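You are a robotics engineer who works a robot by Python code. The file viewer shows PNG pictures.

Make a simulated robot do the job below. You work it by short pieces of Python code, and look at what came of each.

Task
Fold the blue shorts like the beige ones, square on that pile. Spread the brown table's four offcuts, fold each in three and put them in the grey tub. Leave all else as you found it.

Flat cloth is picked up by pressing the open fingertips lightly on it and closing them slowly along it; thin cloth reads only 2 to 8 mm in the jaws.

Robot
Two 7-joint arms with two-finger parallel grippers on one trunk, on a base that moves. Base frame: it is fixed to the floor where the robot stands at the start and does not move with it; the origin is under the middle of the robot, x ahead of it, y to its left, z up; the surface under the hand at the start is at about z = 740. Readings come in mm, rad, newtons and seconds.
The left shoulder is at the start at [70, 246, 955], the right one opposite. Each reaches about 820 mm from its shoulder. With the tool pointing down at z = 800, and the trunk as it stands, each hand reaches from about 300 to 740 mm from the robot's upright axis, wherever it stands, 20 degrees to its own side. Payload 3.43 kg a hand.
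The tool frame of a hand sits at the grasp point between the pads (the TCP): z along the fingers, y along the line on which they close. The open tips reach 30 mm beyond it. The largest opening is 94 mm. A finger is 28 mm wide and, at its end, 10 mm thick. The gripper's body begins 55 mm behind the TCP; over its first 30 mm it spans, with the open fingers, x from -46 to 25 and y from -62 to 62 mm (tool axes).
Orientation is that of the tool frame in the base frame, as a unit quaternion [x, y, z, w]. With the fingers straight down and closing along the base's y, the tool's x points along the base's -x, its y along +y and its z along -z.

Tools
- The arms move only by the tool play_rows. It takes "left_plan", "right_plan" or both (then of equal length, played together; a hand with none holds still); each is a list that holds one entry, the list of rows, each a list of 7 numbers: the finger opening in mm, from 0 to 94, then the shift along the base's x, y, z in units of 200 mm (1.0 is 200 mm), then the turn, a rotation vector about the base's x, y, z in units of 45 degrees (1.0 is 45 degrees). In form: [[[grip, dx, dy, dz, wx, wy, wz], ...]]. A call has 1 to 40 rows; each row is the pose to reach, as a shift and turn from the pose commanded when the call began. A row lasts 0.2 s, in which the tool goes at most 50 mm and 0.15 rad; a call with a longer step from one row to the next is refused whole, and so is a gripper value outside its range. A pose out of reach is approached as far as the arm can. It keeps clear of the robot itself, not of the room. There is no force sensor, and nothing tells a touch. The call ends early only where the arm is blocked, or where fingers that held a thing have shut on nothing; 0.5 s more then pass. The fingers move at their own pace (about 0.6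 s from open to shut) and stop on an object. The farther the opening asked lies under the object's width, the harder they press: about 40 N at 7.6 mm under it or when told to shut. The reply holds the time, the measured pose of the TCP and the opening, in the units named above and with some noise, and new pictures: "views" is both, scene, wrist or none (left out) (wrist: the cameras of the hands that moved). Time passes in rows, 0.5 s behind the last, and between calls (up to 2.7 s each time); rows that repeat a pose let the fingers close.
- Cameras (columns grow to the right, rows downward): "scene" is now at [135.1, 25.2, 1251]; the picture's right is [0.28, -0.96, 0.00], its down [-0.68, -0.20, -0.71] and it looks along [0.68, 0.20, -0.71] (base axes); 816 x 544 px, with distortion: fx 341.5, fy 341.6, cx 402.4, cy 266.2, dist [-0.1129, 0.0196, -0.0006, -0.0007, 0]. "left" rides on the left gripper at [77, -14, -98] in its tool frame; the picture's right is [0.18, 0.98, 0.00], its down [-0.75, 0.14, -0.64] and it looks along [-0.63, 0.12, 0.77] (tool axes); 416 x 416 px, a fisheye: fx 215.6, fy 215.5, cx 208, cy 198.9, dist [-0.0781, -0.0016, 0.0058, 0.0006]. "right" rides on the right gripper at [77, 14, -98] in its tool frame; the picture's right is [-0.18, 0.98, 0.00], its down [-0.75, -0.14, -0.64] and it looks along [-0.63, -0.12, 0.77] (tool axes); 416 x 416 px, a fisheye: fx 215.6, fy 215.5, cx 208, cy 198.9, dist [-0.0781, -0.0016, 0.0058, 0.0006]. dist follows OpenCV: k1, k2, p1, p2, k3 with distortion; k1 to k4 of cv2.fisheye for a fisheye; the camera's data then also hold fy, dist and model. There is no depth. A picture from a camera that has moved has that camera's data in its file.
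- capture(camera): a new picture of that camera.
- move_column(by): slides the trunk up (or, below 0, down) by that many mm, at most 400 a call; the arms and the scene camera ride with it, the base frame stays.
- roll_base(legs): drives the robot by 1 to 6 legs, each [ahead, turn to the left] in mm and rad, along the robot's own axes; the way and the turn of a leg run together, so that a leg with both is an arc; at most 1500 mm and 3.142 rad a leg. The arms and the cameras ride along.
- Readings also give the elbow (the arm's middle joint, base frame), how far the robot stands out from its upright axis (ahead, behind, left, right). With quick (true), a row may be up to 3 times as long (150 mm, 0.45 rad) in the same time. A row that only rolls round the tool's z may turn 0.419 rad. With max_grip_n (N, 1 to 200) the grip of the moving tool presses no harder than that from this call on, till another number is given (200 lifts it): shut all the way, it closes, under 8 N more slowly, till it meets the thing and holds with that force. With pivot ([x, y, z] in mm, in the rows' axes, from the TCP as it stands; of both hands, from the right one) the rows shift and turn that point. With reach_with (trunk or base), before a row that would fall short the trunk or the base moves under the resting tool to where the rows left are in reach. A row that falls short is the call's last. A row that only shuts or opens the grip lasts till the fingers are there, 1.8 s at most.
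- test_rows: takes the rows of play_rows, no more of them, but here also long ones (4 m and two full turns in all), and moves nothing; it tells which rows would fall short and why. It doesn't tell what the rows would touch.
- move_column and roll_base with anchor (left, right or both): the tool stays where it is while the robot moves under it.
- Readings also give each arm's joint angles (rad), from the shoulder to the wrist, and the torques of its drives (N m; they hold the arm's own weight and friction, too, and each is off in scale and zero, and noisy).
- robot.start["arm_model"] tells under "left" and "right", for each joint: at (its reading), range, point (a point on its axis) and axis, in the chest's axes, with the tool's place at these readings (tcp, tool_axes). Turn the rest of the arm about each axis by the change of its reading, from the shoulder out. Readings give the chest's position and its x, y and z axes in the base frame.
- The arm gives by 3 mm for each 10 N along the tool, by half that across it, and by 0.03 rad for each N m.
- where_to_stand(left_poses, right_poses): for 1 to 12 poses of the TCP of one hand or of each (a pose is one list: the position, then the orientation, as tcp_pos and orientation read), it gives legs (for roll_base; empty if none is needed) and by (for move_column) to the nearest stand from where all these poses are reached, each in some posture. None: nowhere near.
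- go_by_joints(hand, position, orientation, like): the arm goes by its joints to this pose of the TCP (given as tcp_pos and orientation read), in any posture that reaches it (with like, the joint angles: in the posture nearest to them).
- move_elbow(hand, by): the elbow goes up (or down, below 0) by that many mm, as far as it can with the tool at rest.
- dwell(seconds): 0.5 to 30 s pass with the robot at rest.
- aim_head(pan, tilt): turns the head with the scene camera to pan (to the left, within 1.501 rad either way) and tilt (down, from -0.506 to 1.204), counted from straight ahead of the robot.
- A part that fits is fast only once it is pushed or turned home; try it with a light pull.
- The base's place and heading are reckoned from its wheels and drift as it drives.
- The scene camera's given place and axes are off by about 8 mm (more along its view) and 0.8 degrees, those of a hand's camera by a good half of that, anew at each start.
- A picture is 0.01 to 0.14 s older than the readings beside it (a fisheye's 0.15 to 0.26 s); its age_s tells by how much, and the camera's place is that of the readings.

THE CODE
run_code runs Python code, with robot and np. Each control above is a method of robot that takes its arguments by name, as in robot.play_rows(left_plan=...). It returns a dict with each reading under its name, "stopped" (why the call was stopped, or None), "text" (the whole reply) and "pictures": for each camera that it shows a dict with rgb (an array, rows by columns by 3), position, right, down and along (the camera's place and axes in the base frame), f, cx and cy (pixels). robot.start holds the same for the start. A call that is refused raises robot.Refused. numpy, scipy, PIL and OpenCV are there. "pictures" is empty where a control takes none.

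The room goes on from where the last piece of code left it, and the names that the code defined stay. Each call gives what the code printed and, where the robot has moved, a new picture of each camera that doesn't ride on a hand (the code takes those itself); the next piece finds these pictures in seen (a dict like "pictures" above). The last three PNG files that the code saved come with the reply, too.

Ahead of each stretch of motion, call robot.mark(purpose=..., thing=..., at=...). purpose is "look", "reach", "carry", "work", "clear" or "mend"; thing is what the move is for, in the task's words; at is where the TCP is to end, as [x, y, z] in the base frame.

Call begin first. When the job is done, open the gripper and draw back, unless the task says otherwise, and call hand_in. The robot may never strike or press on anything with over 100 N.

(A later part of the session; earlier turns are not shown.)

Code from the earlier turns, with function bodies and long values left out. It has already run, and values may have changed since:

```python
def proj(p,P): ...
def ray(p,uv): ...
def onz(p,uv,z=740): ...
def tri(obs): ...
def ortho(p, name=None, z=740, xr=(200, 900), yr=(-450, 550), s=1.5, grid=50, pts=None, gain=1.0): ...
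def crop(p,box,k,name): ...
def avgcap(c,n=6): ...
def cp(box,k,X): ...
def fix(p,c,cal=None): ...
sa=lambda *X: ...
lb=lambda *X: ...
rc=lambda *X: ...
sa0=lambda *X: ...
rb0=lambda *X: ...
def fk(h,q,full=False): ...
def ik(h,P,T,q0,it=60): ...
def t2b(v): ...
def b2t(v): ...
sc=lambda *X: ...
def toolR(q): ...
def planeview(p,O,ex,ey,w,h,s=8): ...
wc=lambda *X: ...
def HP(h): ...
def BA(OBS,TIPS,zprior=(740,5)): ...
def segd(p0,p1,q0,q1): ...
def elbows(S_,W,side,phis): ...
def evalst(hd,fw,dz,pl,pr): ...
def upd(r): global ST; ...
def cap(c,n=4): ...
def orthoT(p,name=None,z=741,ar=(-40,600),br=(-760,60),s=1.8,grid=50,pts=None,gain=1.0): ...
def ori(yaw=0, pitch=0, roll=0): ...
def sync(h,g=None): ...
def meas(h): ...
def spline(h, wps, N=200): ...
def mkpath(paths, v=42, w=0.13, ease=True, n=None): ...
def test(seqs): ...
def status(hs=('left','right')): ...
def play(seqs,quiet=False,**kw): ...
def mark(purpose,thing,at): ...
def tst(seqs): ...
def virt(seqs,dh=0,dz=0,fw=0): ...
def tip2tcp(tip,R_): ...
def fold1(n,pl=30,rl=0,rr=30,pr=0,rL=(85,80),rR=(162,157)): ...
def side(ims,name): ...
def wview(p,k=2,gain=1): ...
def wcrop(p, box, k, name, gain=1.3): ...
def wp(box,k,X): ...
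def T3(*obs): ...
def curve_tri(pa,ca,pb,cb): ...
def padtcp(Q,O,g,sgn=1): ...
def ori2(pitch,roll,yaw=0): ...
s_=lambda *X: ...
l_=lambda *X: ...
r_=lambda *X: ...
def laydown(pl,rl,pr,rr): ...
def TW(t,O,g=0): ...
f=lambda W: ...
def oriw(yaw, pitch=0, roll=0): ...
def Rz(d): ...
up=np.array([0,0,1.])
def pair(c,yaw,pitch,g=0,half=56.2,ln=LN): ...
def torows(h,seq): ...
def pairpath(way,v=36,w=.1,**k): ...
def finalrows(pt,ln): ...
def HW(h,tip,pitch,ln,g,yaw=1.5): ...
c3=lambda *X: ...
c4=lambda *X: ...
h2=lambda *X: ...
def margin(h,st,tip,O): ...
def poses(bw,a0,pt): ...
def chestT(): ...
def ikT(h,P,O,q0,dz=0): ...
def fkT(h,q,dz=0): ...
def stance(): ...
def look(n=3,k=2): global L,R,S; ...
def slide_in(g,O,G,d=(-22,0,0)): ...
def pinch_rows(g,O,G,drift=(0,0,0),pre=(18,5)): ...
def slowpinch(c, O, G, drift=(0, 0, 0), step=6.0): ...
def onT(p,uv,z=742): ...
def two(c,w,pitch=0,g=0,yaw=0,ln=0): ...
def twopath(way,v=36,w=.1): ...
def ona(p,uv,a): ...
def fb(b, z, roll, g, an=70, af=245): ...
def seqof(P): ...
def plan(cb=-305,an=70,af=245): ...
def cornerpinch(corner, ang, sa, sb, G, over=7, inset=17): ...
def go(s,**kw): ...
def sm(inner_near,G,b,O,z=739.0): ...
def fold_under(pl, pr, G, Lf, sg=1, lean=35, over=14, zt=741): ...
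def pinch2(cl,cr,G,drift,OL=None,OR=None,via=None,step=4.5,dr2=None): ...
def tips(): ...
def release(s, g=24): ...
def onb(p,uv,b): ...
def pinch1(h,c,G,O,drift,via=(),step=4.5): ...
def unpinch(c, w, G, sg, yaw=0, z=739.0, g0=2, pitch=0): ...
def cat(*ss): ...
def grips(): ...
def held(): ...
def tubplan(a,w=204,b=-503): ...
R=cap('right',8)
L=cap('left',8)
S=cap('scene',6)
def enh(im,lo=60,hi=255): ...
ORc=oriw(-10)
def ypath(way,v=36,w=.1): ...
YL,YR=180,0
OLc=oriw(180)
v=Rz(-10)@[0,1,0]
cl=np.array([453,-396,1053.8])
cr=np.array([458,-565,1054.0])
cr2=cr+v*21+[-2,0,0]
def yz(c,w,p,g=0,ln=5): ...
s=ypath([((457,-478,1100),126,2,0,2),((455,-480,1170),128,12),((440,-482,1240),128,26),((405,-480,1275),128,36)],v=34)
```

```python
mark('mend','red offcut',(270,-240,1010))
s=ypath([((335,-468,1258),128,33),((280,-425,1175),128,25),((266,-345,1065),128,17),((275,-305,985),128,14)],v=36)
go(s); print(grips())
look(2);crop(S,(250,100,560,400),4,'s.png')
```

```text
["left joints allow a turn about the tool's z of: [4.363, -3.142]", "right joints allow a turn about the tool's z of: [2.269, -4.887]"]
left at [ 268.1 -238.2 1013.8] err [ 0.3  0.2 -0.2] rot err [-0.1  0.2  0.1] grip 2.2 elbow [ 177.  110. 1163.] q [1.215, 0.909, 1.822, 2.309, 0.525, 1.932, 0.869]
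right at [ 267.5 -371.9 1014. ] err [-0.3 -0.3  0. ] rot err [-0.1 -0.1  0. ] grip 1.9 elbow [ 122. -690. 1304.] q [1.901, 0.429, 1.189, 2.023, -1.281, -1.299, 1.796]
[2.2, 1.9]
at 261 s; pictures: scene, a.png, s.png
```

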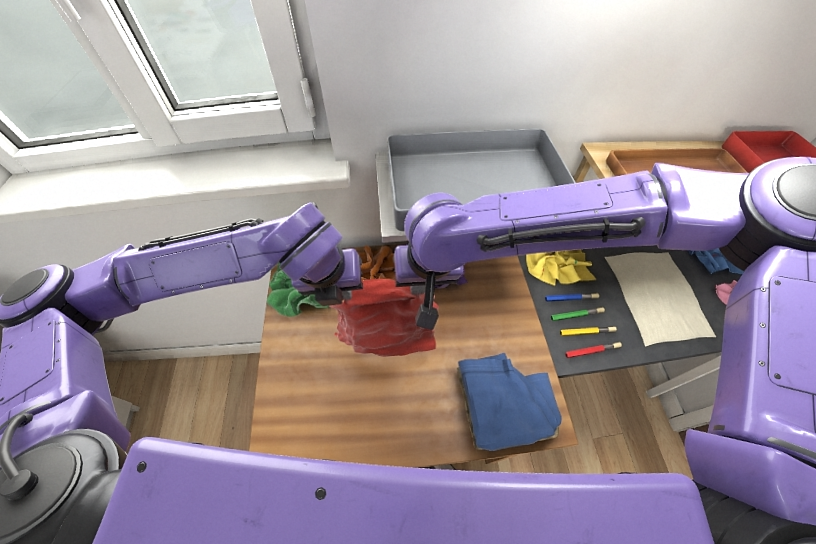

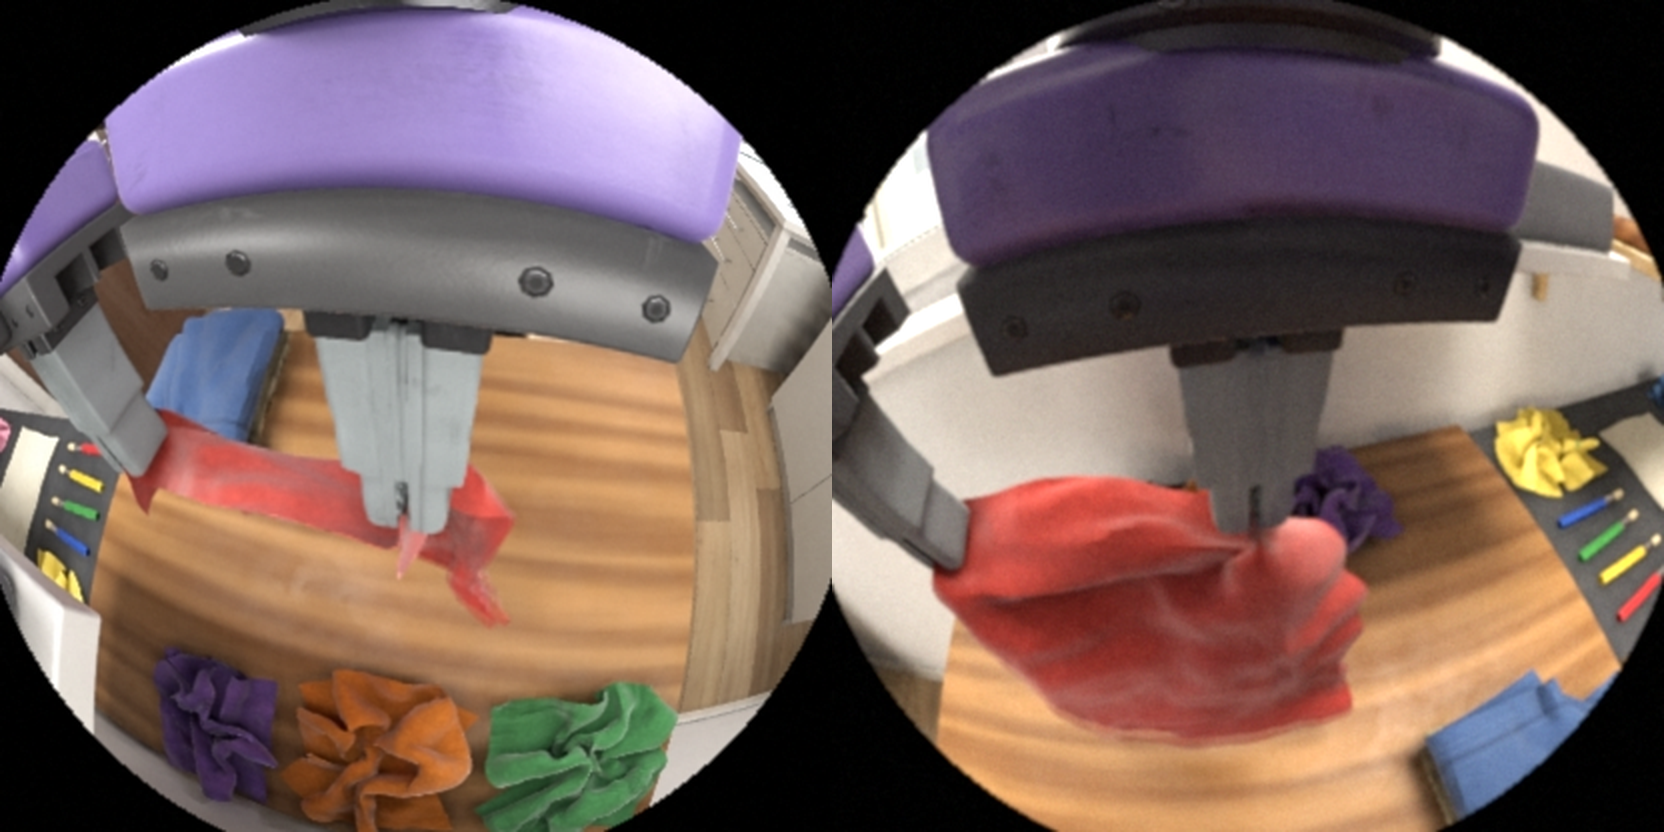

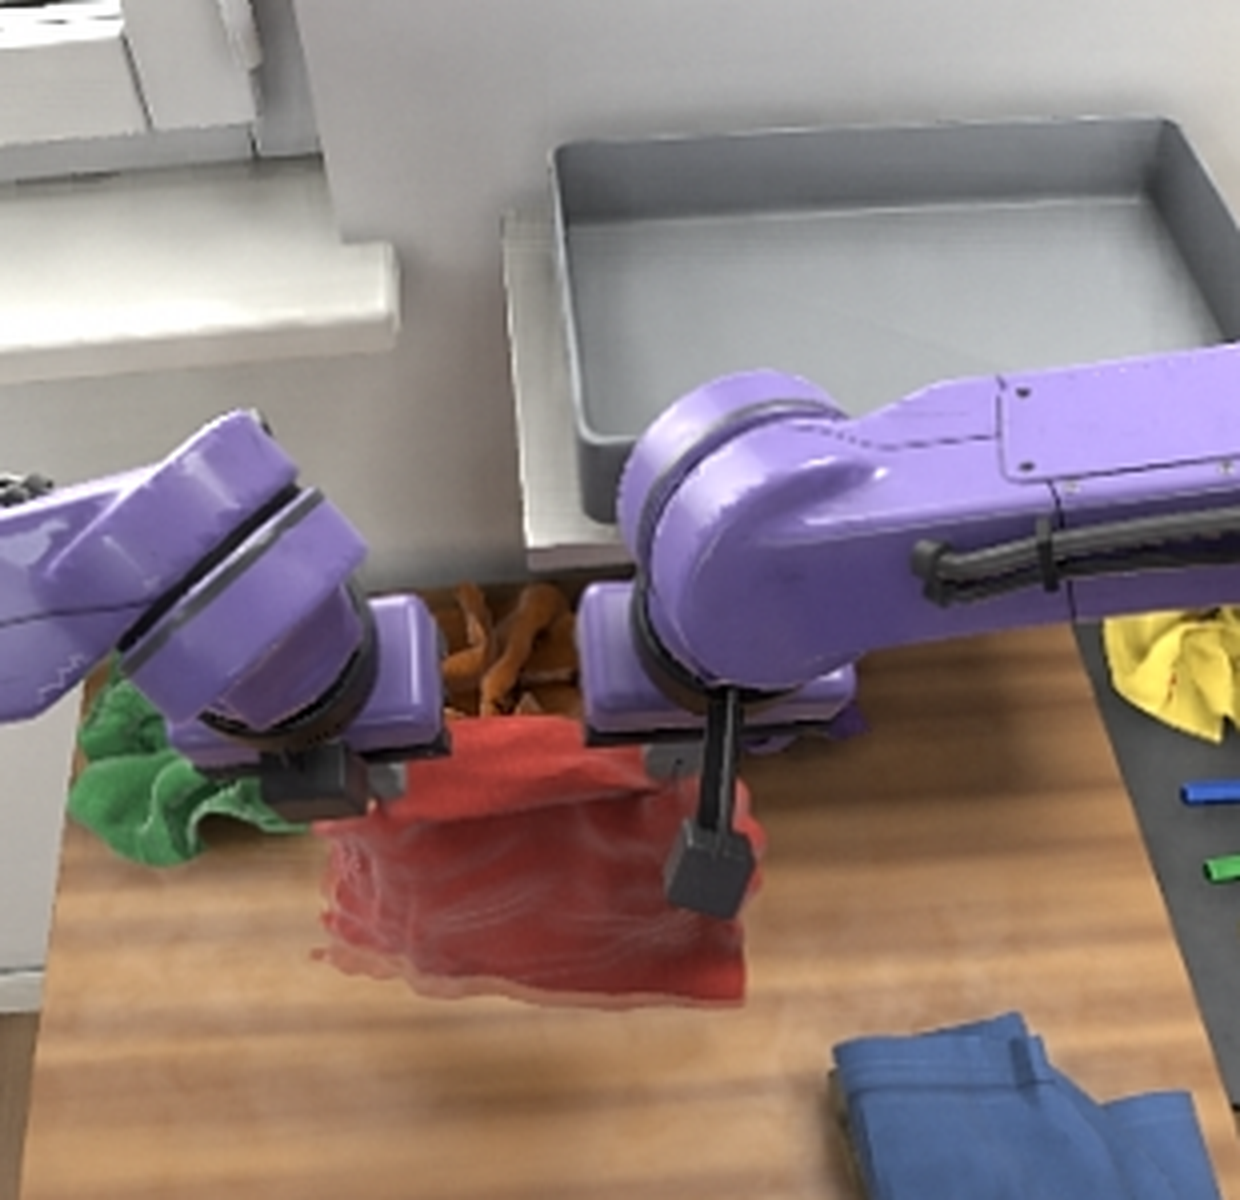

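```python
mark('mend','red offcut',(45,-222,770))
s=ypath([((272,-303,960),128,12),((232,-302,930),128,8),((155,-301,855),128,3),((90,-300,785),128,1,0,3),((58,-300,752),128,0,0,1),((45,-300,742),128,0,0,0)],v=30)
P=[yz((44,-300,739.2),128,0,0,0)]+[yz((44,-300,739.0),128+g-2,0,g,0) for g in (13,20,27,33,39)]
s=cat(s,seqof(P))
go(s); print(grips())
look(2);orthoT(S,'s.png',742,(-20,400),(-520,-80),2.2)
```

```text
["left joints allow a turn about the tool's z of: [5.236, -2.793]", "right joints allow a turn about the tool's z of: [0.698, -3.316]"]
left at [  43.1 -219.7  771.4] err [-0.9 -2.2  2.4] rot err [-0.1  0.  -0.1] grip 39.2 elbow [ 112.   99. 1045.] q [0.649, 0.806, 1.332, 2.281, -0.028, 1.67, 1.319]
right at [  43.4 -380.5  771.9] err [-0.6  2.   2.9] rot err [ 0.5 -0.  -0.1] grip 38.9 elbow [ 145. -640. 1152.] q [1.384, 0.216, 0.78, 2.129, -1.927, -1.196, 2.358]
[39.2, 38.9]
at 265 s; pictures: scene, a.png, s.png
```

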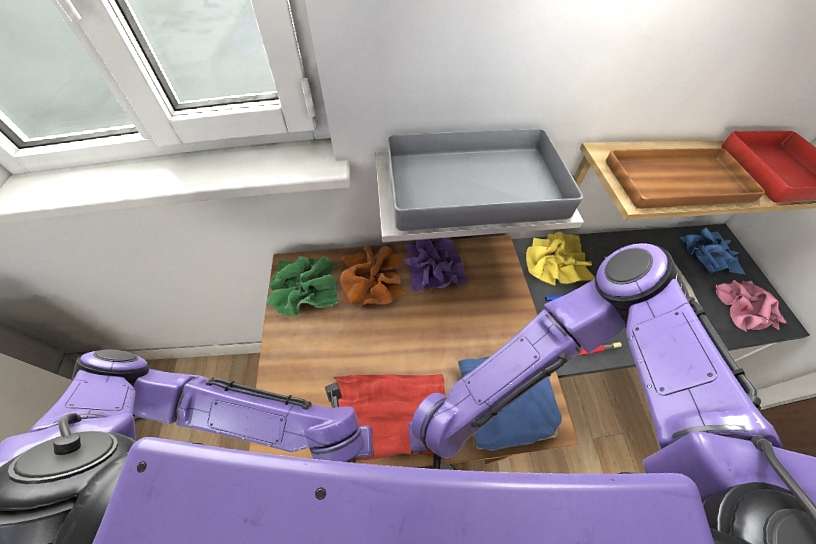

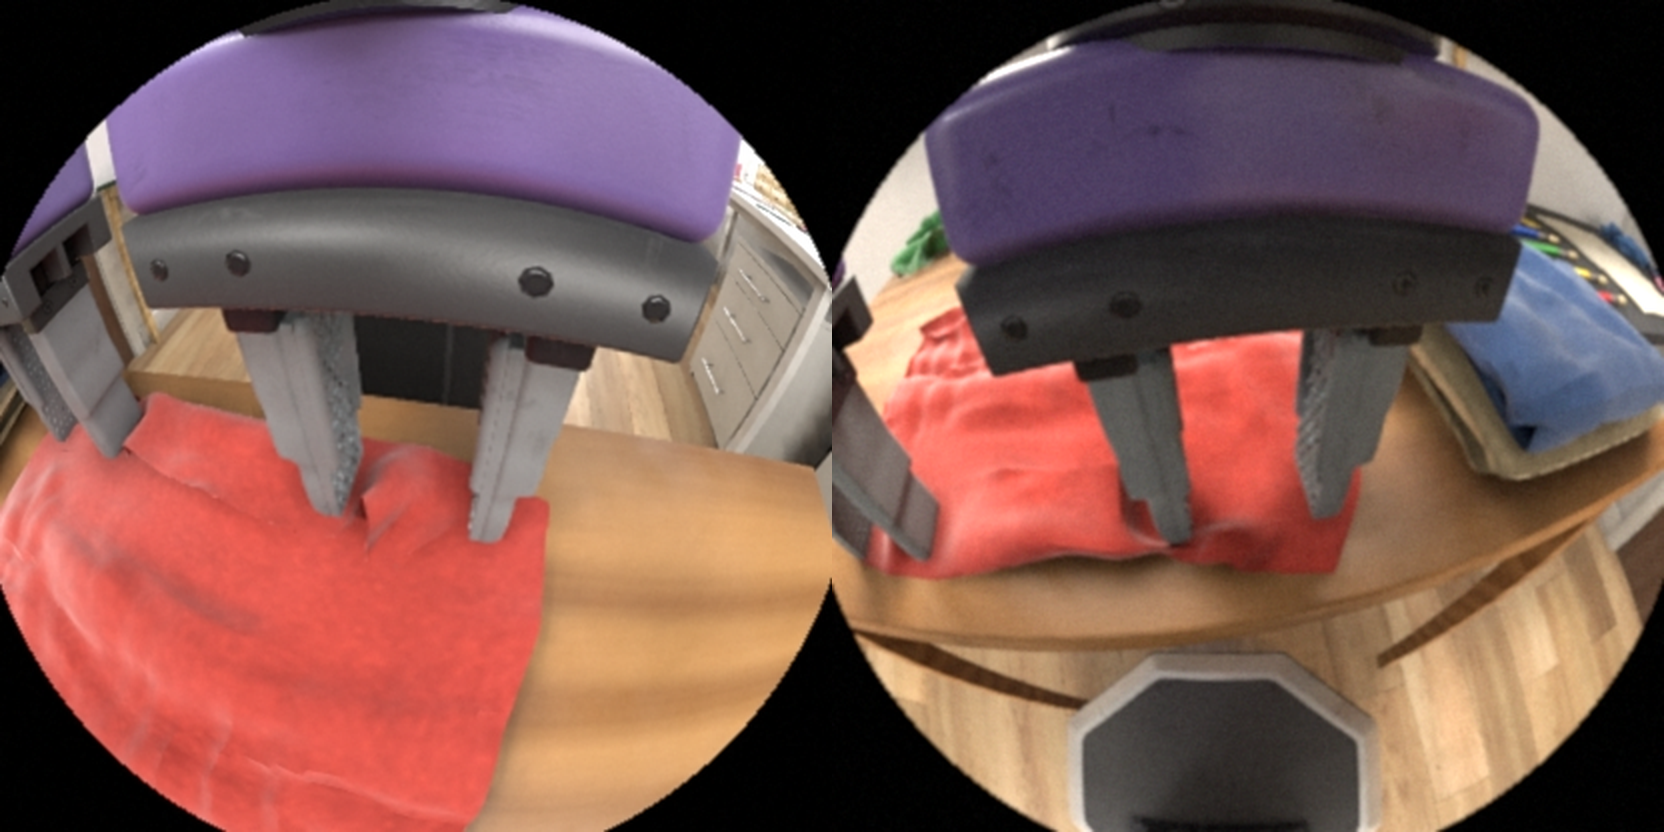

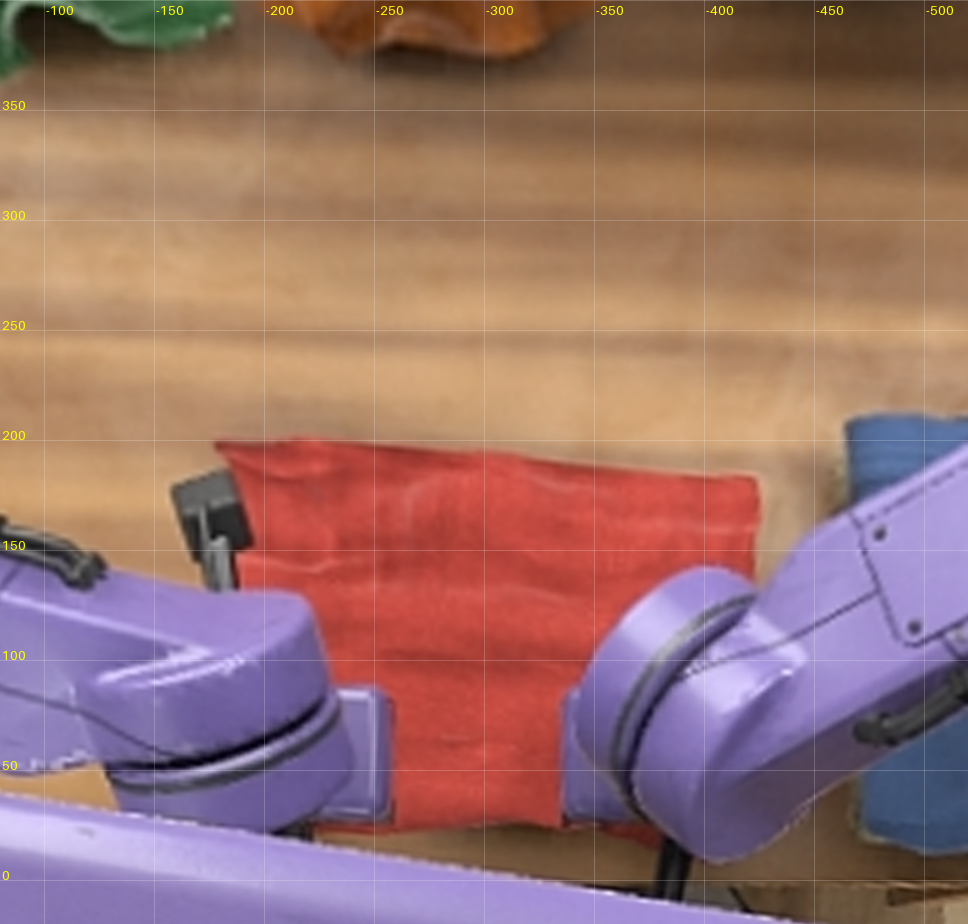

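```python
print(ona(S,(436,350),275),ona(S,(350,344),275))
mark('mend','red offcut',(130,-190,860))
s=mkpath({'left':[TW(np.array([46,-217,765]),oriw(180),44),TW(np.array([85,-200,825]),oriw(215),60),TW(np.array([140,-185,850]),oriw(270),80)],'right':[TW(np.array([46,-383,765]),oriw(0),44),TW(np.array([85,-395,825]),oriw(35),60),TW(np.array([140,-410,850]),oriw(90),80)]},v=36,w=.145)
go(s)
look(4);orthoT(S,'s.png',742,(-20,300),(-480,-120),3)
side([enh(orthoT(L,None,742,(0,240),(-440,-160),3,0)),enh(orthoT(R,None,742,(0,240),(-440,-160),3,0))],'o.png')
```

```text
[ 275.  -430.9  644.2] [ 275.  -216.5  741. ]
["left joints allow a turn about the tool's z of: [6.283, -1.222]", "right joints allow a turn about the tool's z of: [2.618, -3.316]"]
left at [ 140.1 -185.3  879.8] err [ 0.1 -0.3 -0.2] rot err [0.  0.2 0.4] grip 78.4 elbow [  91.  147. 1081.] q [0.55, 1.028, 1.925, 2.461, 0.206, 1.948, 2.431]
right at [ 140.3 -410.   880.1] err [ 0.3 -0.   0.1] rot err [ 0.2 -0.2  0.1] grip 78.8 elbow [ 133. -689. 1259.] q [1.766, 0.4, 0.901, 2.208, -1.48, -1.159, 0.396]
at 268 s; pictures: scene, a.png, s.png, o.png
```

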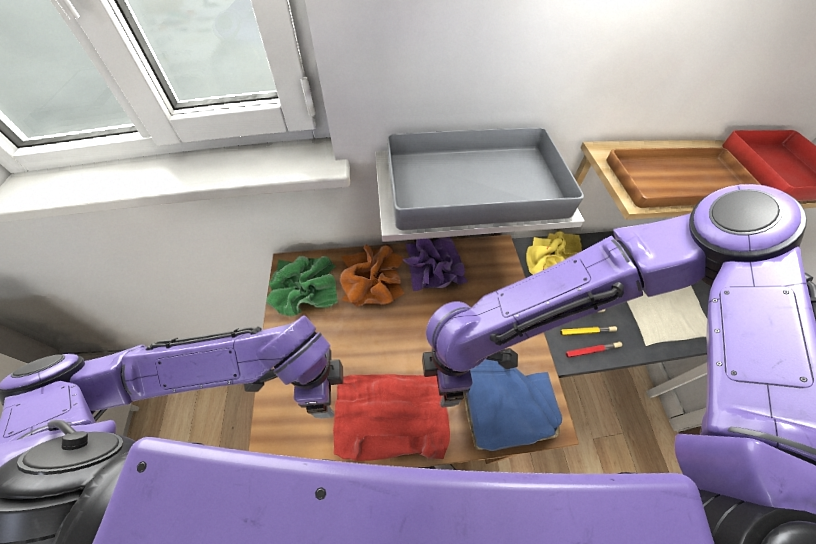

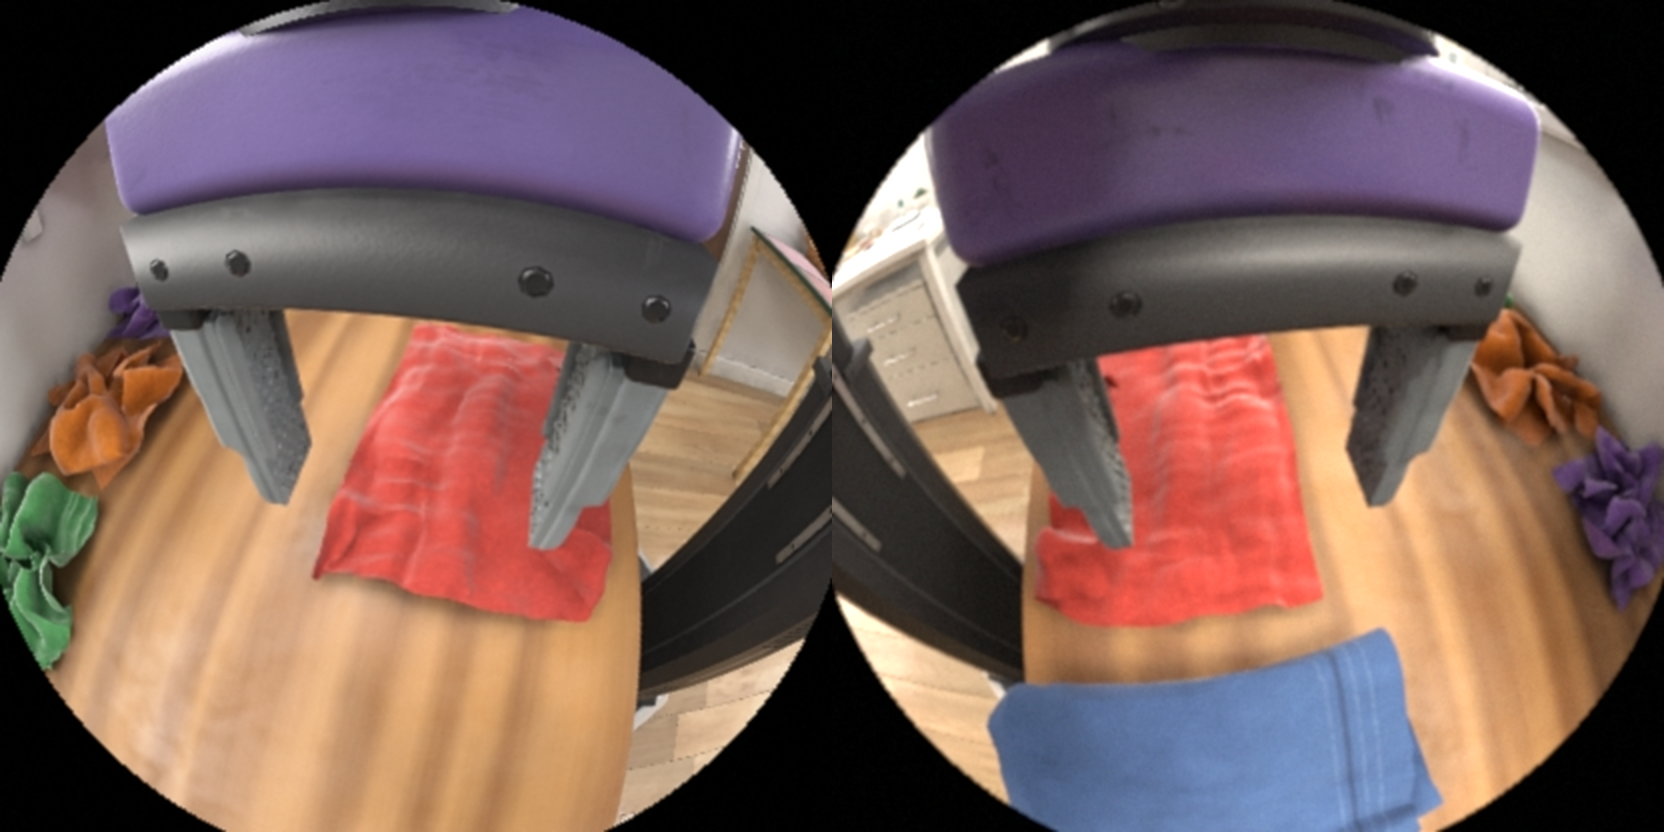

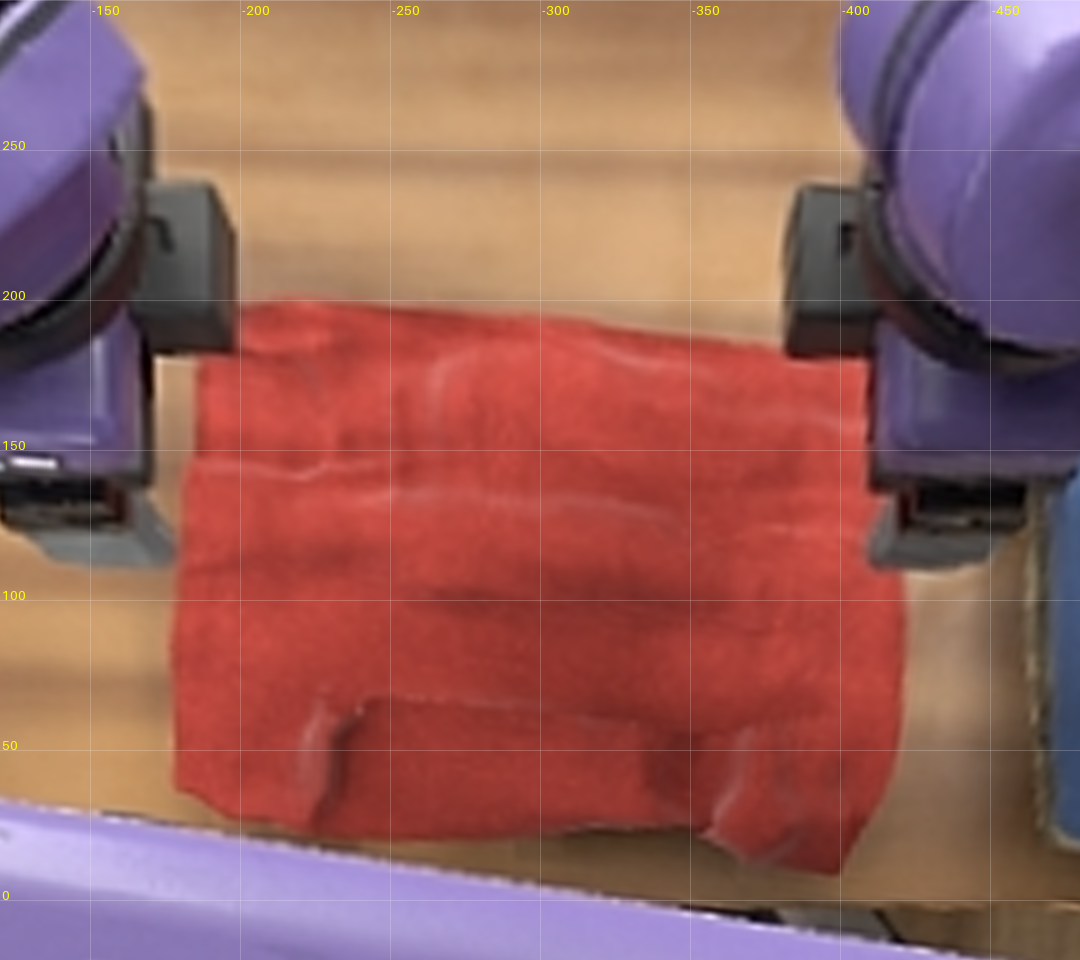

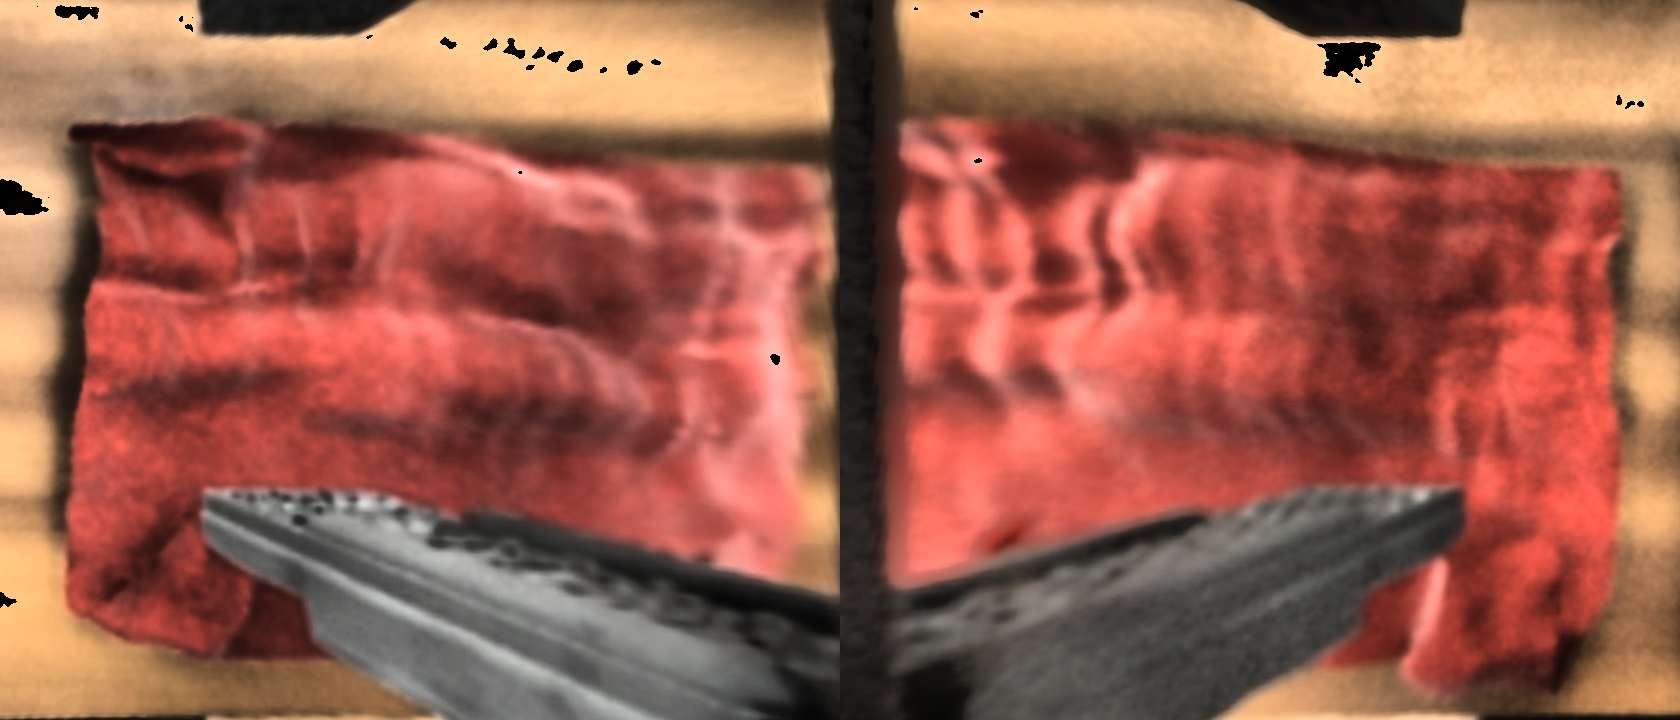

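```python
status()
mark('reach','red offcut',(111,-199,790))
OLp=oriw(265,.7);ORp=oriw(85,.7)
cl=np.array([111,-199,738.8]);cr=np.array([93,-404,738.8])
s=mkpath({'left':[TW(cl+[6,3,55],OLp,54),TW(cl+up*18,OLp,44)],'right':[TW(cr+[9,-1,55],ORp,54),TW(cr+up*18,ORp,44)]},v=36)
go(s)
look(3)
side([orthoT(L,None,742,(0,220),(-330,-150),3.5,25),orthoT(R,None,742,(0,220),(-450,-270),3.5,25)],'o.png')
```

```text
left at [ 140.1 -185.3  879.8] err [ 0.1 -0.3 -0.2] rot err [0.  0.2 0.4] grip 78.4 elbow [  91.  147. 1081.] q [0.55, 1.028, 1.925, 2.461, 0.206, 1.948, 2.431]
right at [ 140.3 -410.   880.1] err [ 0.3 -0.   0.1] rot err [ 0.2 -0.2  0.1] grip 78.8 elbow [ 133. -689. 1259.] q [1.766, 0.4, 0.901, 2.208, -1.48, -1.159, 0.396]
["left joints allow a turn about the tool's z of: [6.283, -1.222]", "right joints allow a turn about the tool's z of: [2.443, -4.014]"]
left at [ 110.9 -199.3  786.9] err [ 0.3 -0.3  0.1] rot err [ 0.1  0.2 -0. ] grip 44.4 elbow [  70.  127. 1042.] q [0.384, 0.913, 1.792, 2.269, 0.012, 1.745, 2.443]
right at [  93.  -403.8  787. ] err [0.4 0.2 0.2] rot err [-0.2 -0.  -0. ] grip 43.7 elbow [ 145. -660. 1187.] q [1.51, 0.284, 0.777, 2.115, -1.838, -1.112, 0.703]
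at 269 s; pictures: scene, a.png, o.png
```

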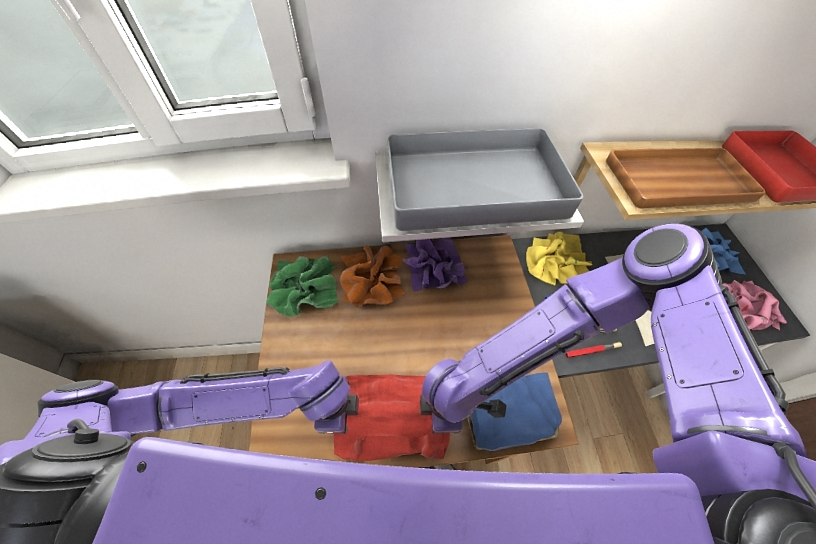

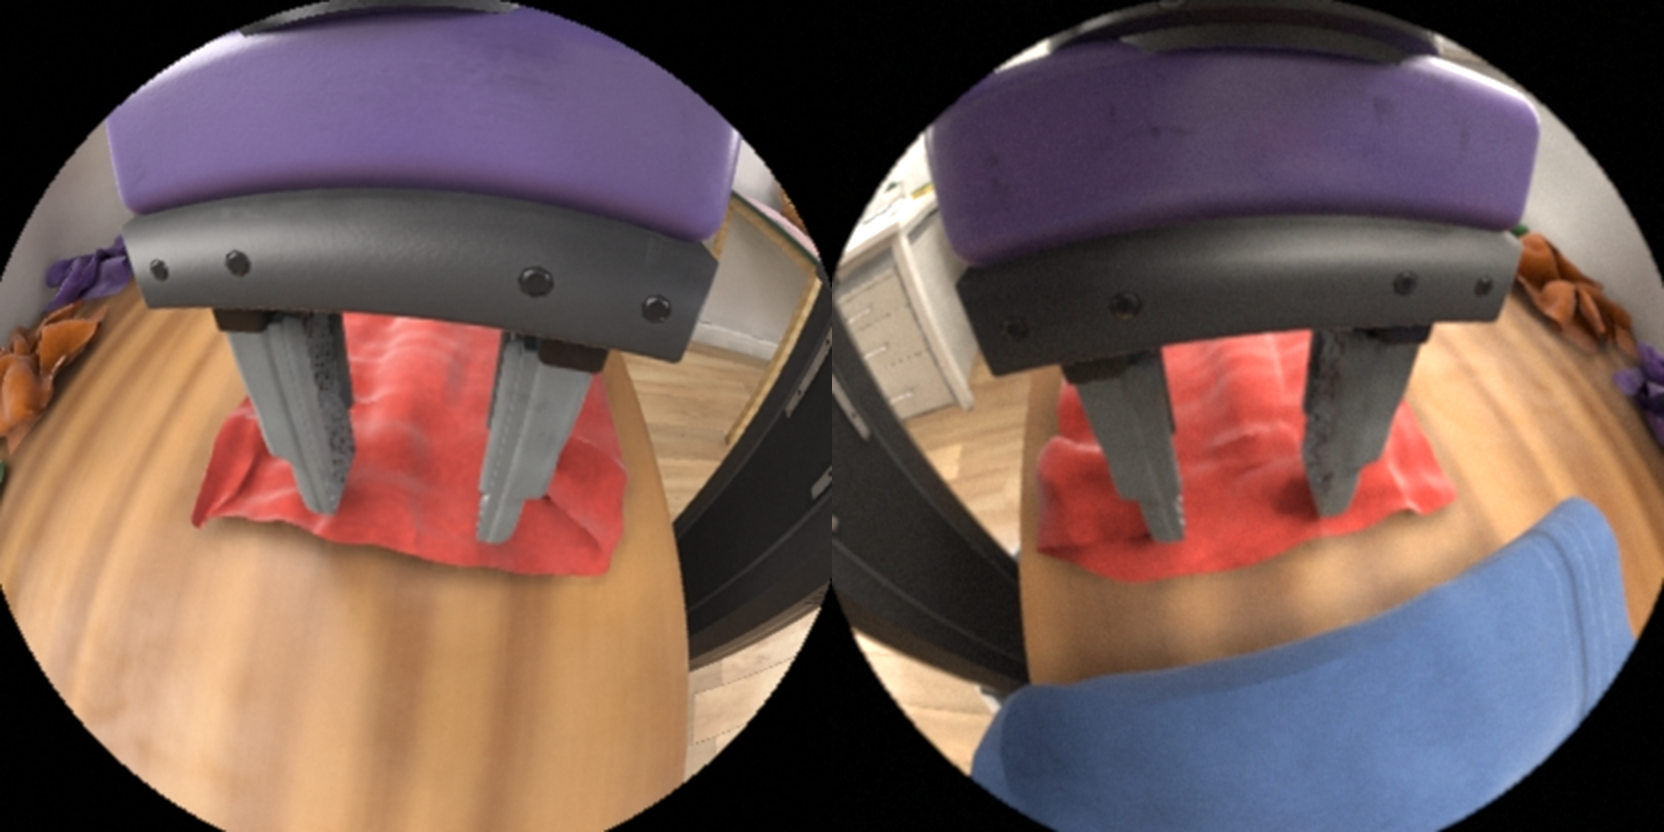

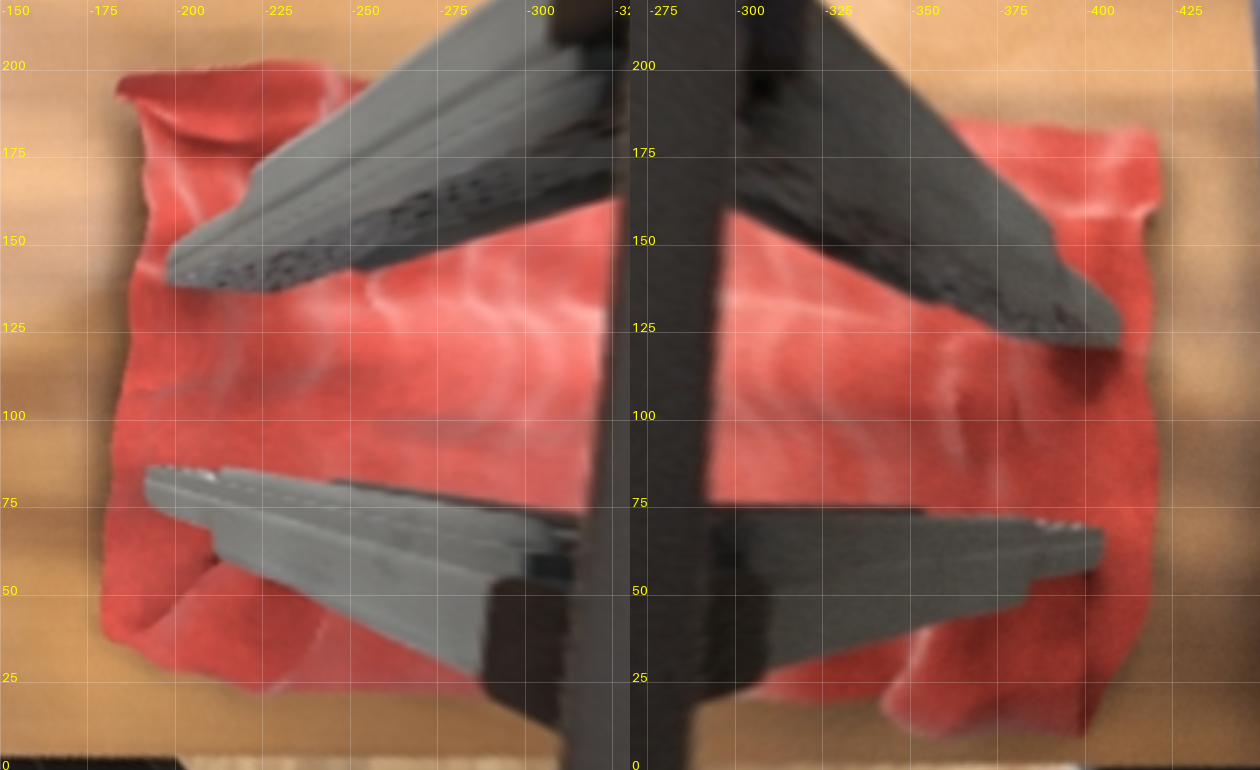

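```python
mark('work','red offcut',(132,-202,771))
cl=np.array([111,-201,738.8]);cr=np.array([93,-402,738.8]);u=Rz(-5)@[1,0,0]
s={'left':[TW(cl+up*6,OLp,44),TW(cl,OLp,44),TW(cl+up*.05,OLp,44)]+slowpinch(cl,OLp,44,u*20,4.5),
   'right':[TW(cr+up*6,ORp,44),TW(cr,ORp,44),TW(cr+up*.05,ORp,44)]+slowpinch(cr,ORp,44,u*20,4.5)}
go(s);print(grips(),tips())
look(2)
```

```text
["left joints allow a turn about the tool's z of: [6.283, -1.222]", "right joints allow a turn about the tool's z of: [2.443, -4.014]"]
left at [ 128.2 -203.7  771.1] err [-2.4 -1.   2.3] rot err [-0.1  0.1  0.1] grip 1.9 elbow [  75.  119. 1036.] q [0.4, 0.874, 1.803, 2.183, 0.051, 1.703, 2.424]
right at [ 110.3 -403.3  771.5] err [-2.3  0.5  2.7] rot err [ 0.3  0.2 -0. ] grip 1.9 elbow [ 145. -658. 1178.] q [1.482, 0.279, 0.78, 2.03, -1.826, -1.061, 0.616]
[1.9, 1.9] [array([ 130.92389396, -202.74311485,  738.8       ]), array([ 112.92389396, -403.74311485,  738.8       ])]
at 272 s; pictures: scene, a.png
```

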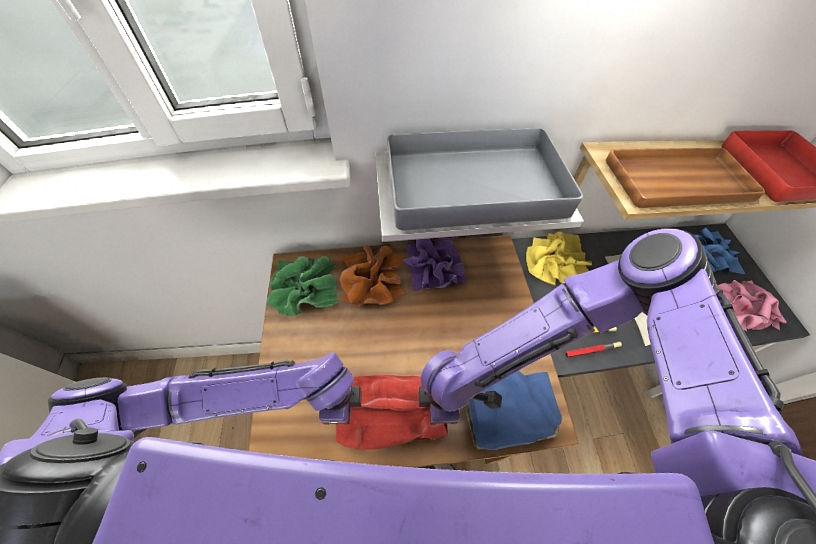

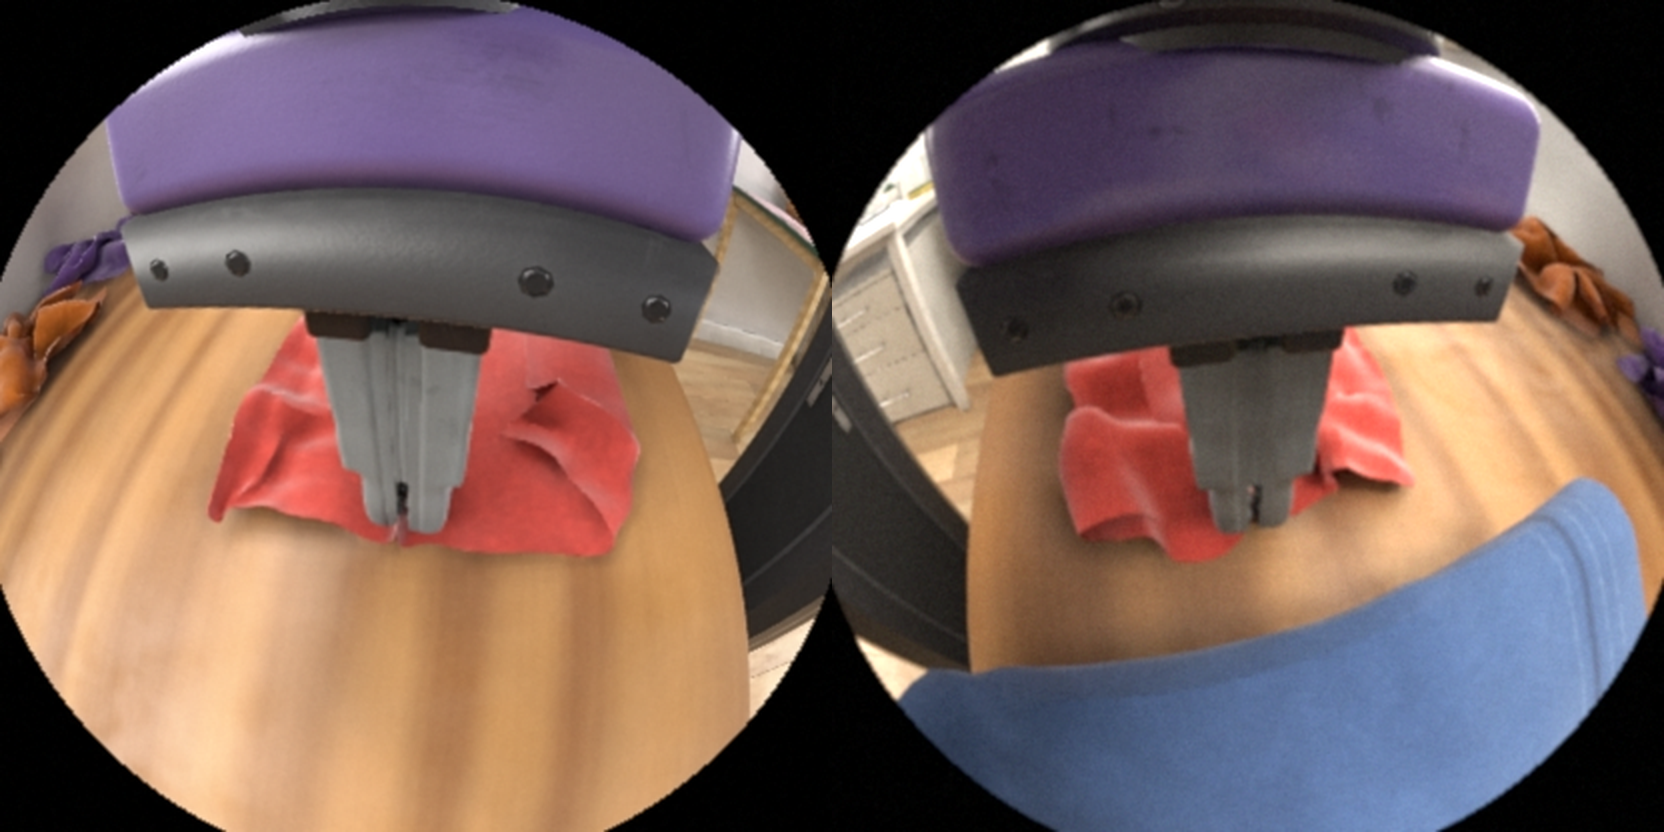

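```python
held()
w=202.5
mark('carry','red offcut',(250,-250,1030))
s=twopath([((128,-303,775),w,0,0,-4),((175,-312,860),w,0,0,-2),((228,-335,935),w,6,0,0),((256,-375,1010),w,14,0,0)],v=30)
go(s);print(grips())
look(3);crop(S,(280,120,560,380),5,'s.png')
```

```text
["left joints allow a turn about the tool's z of: [5.934, -1.222]", "right joints allow a turn about the tool's z of: [4.538, -3.142]"]
left at [ 248.6 -274.7 1039.3] err [-0.1 -1.   0.2] rot err [ 0.2 -0.   0. ] grip 1.9 elbow [ 207.   49. 1136.] q [1.157, 0.661, 1.937, 2.26, 0.225, 2.388, 2.271]
right at [ 248.4 -477.3 1038.7] err [-0.4 -1.  -0.4] rot err [ 0.1 -0.   0. ] grip 1.9 elbow [  54. -757. 1336.] q [2.126, 0.719, 1.021, 2.215, -1.204, -1.323, 0.077]
[1.9, 1.9]
at 275 s; pictures: scene, a.png, s.png
```

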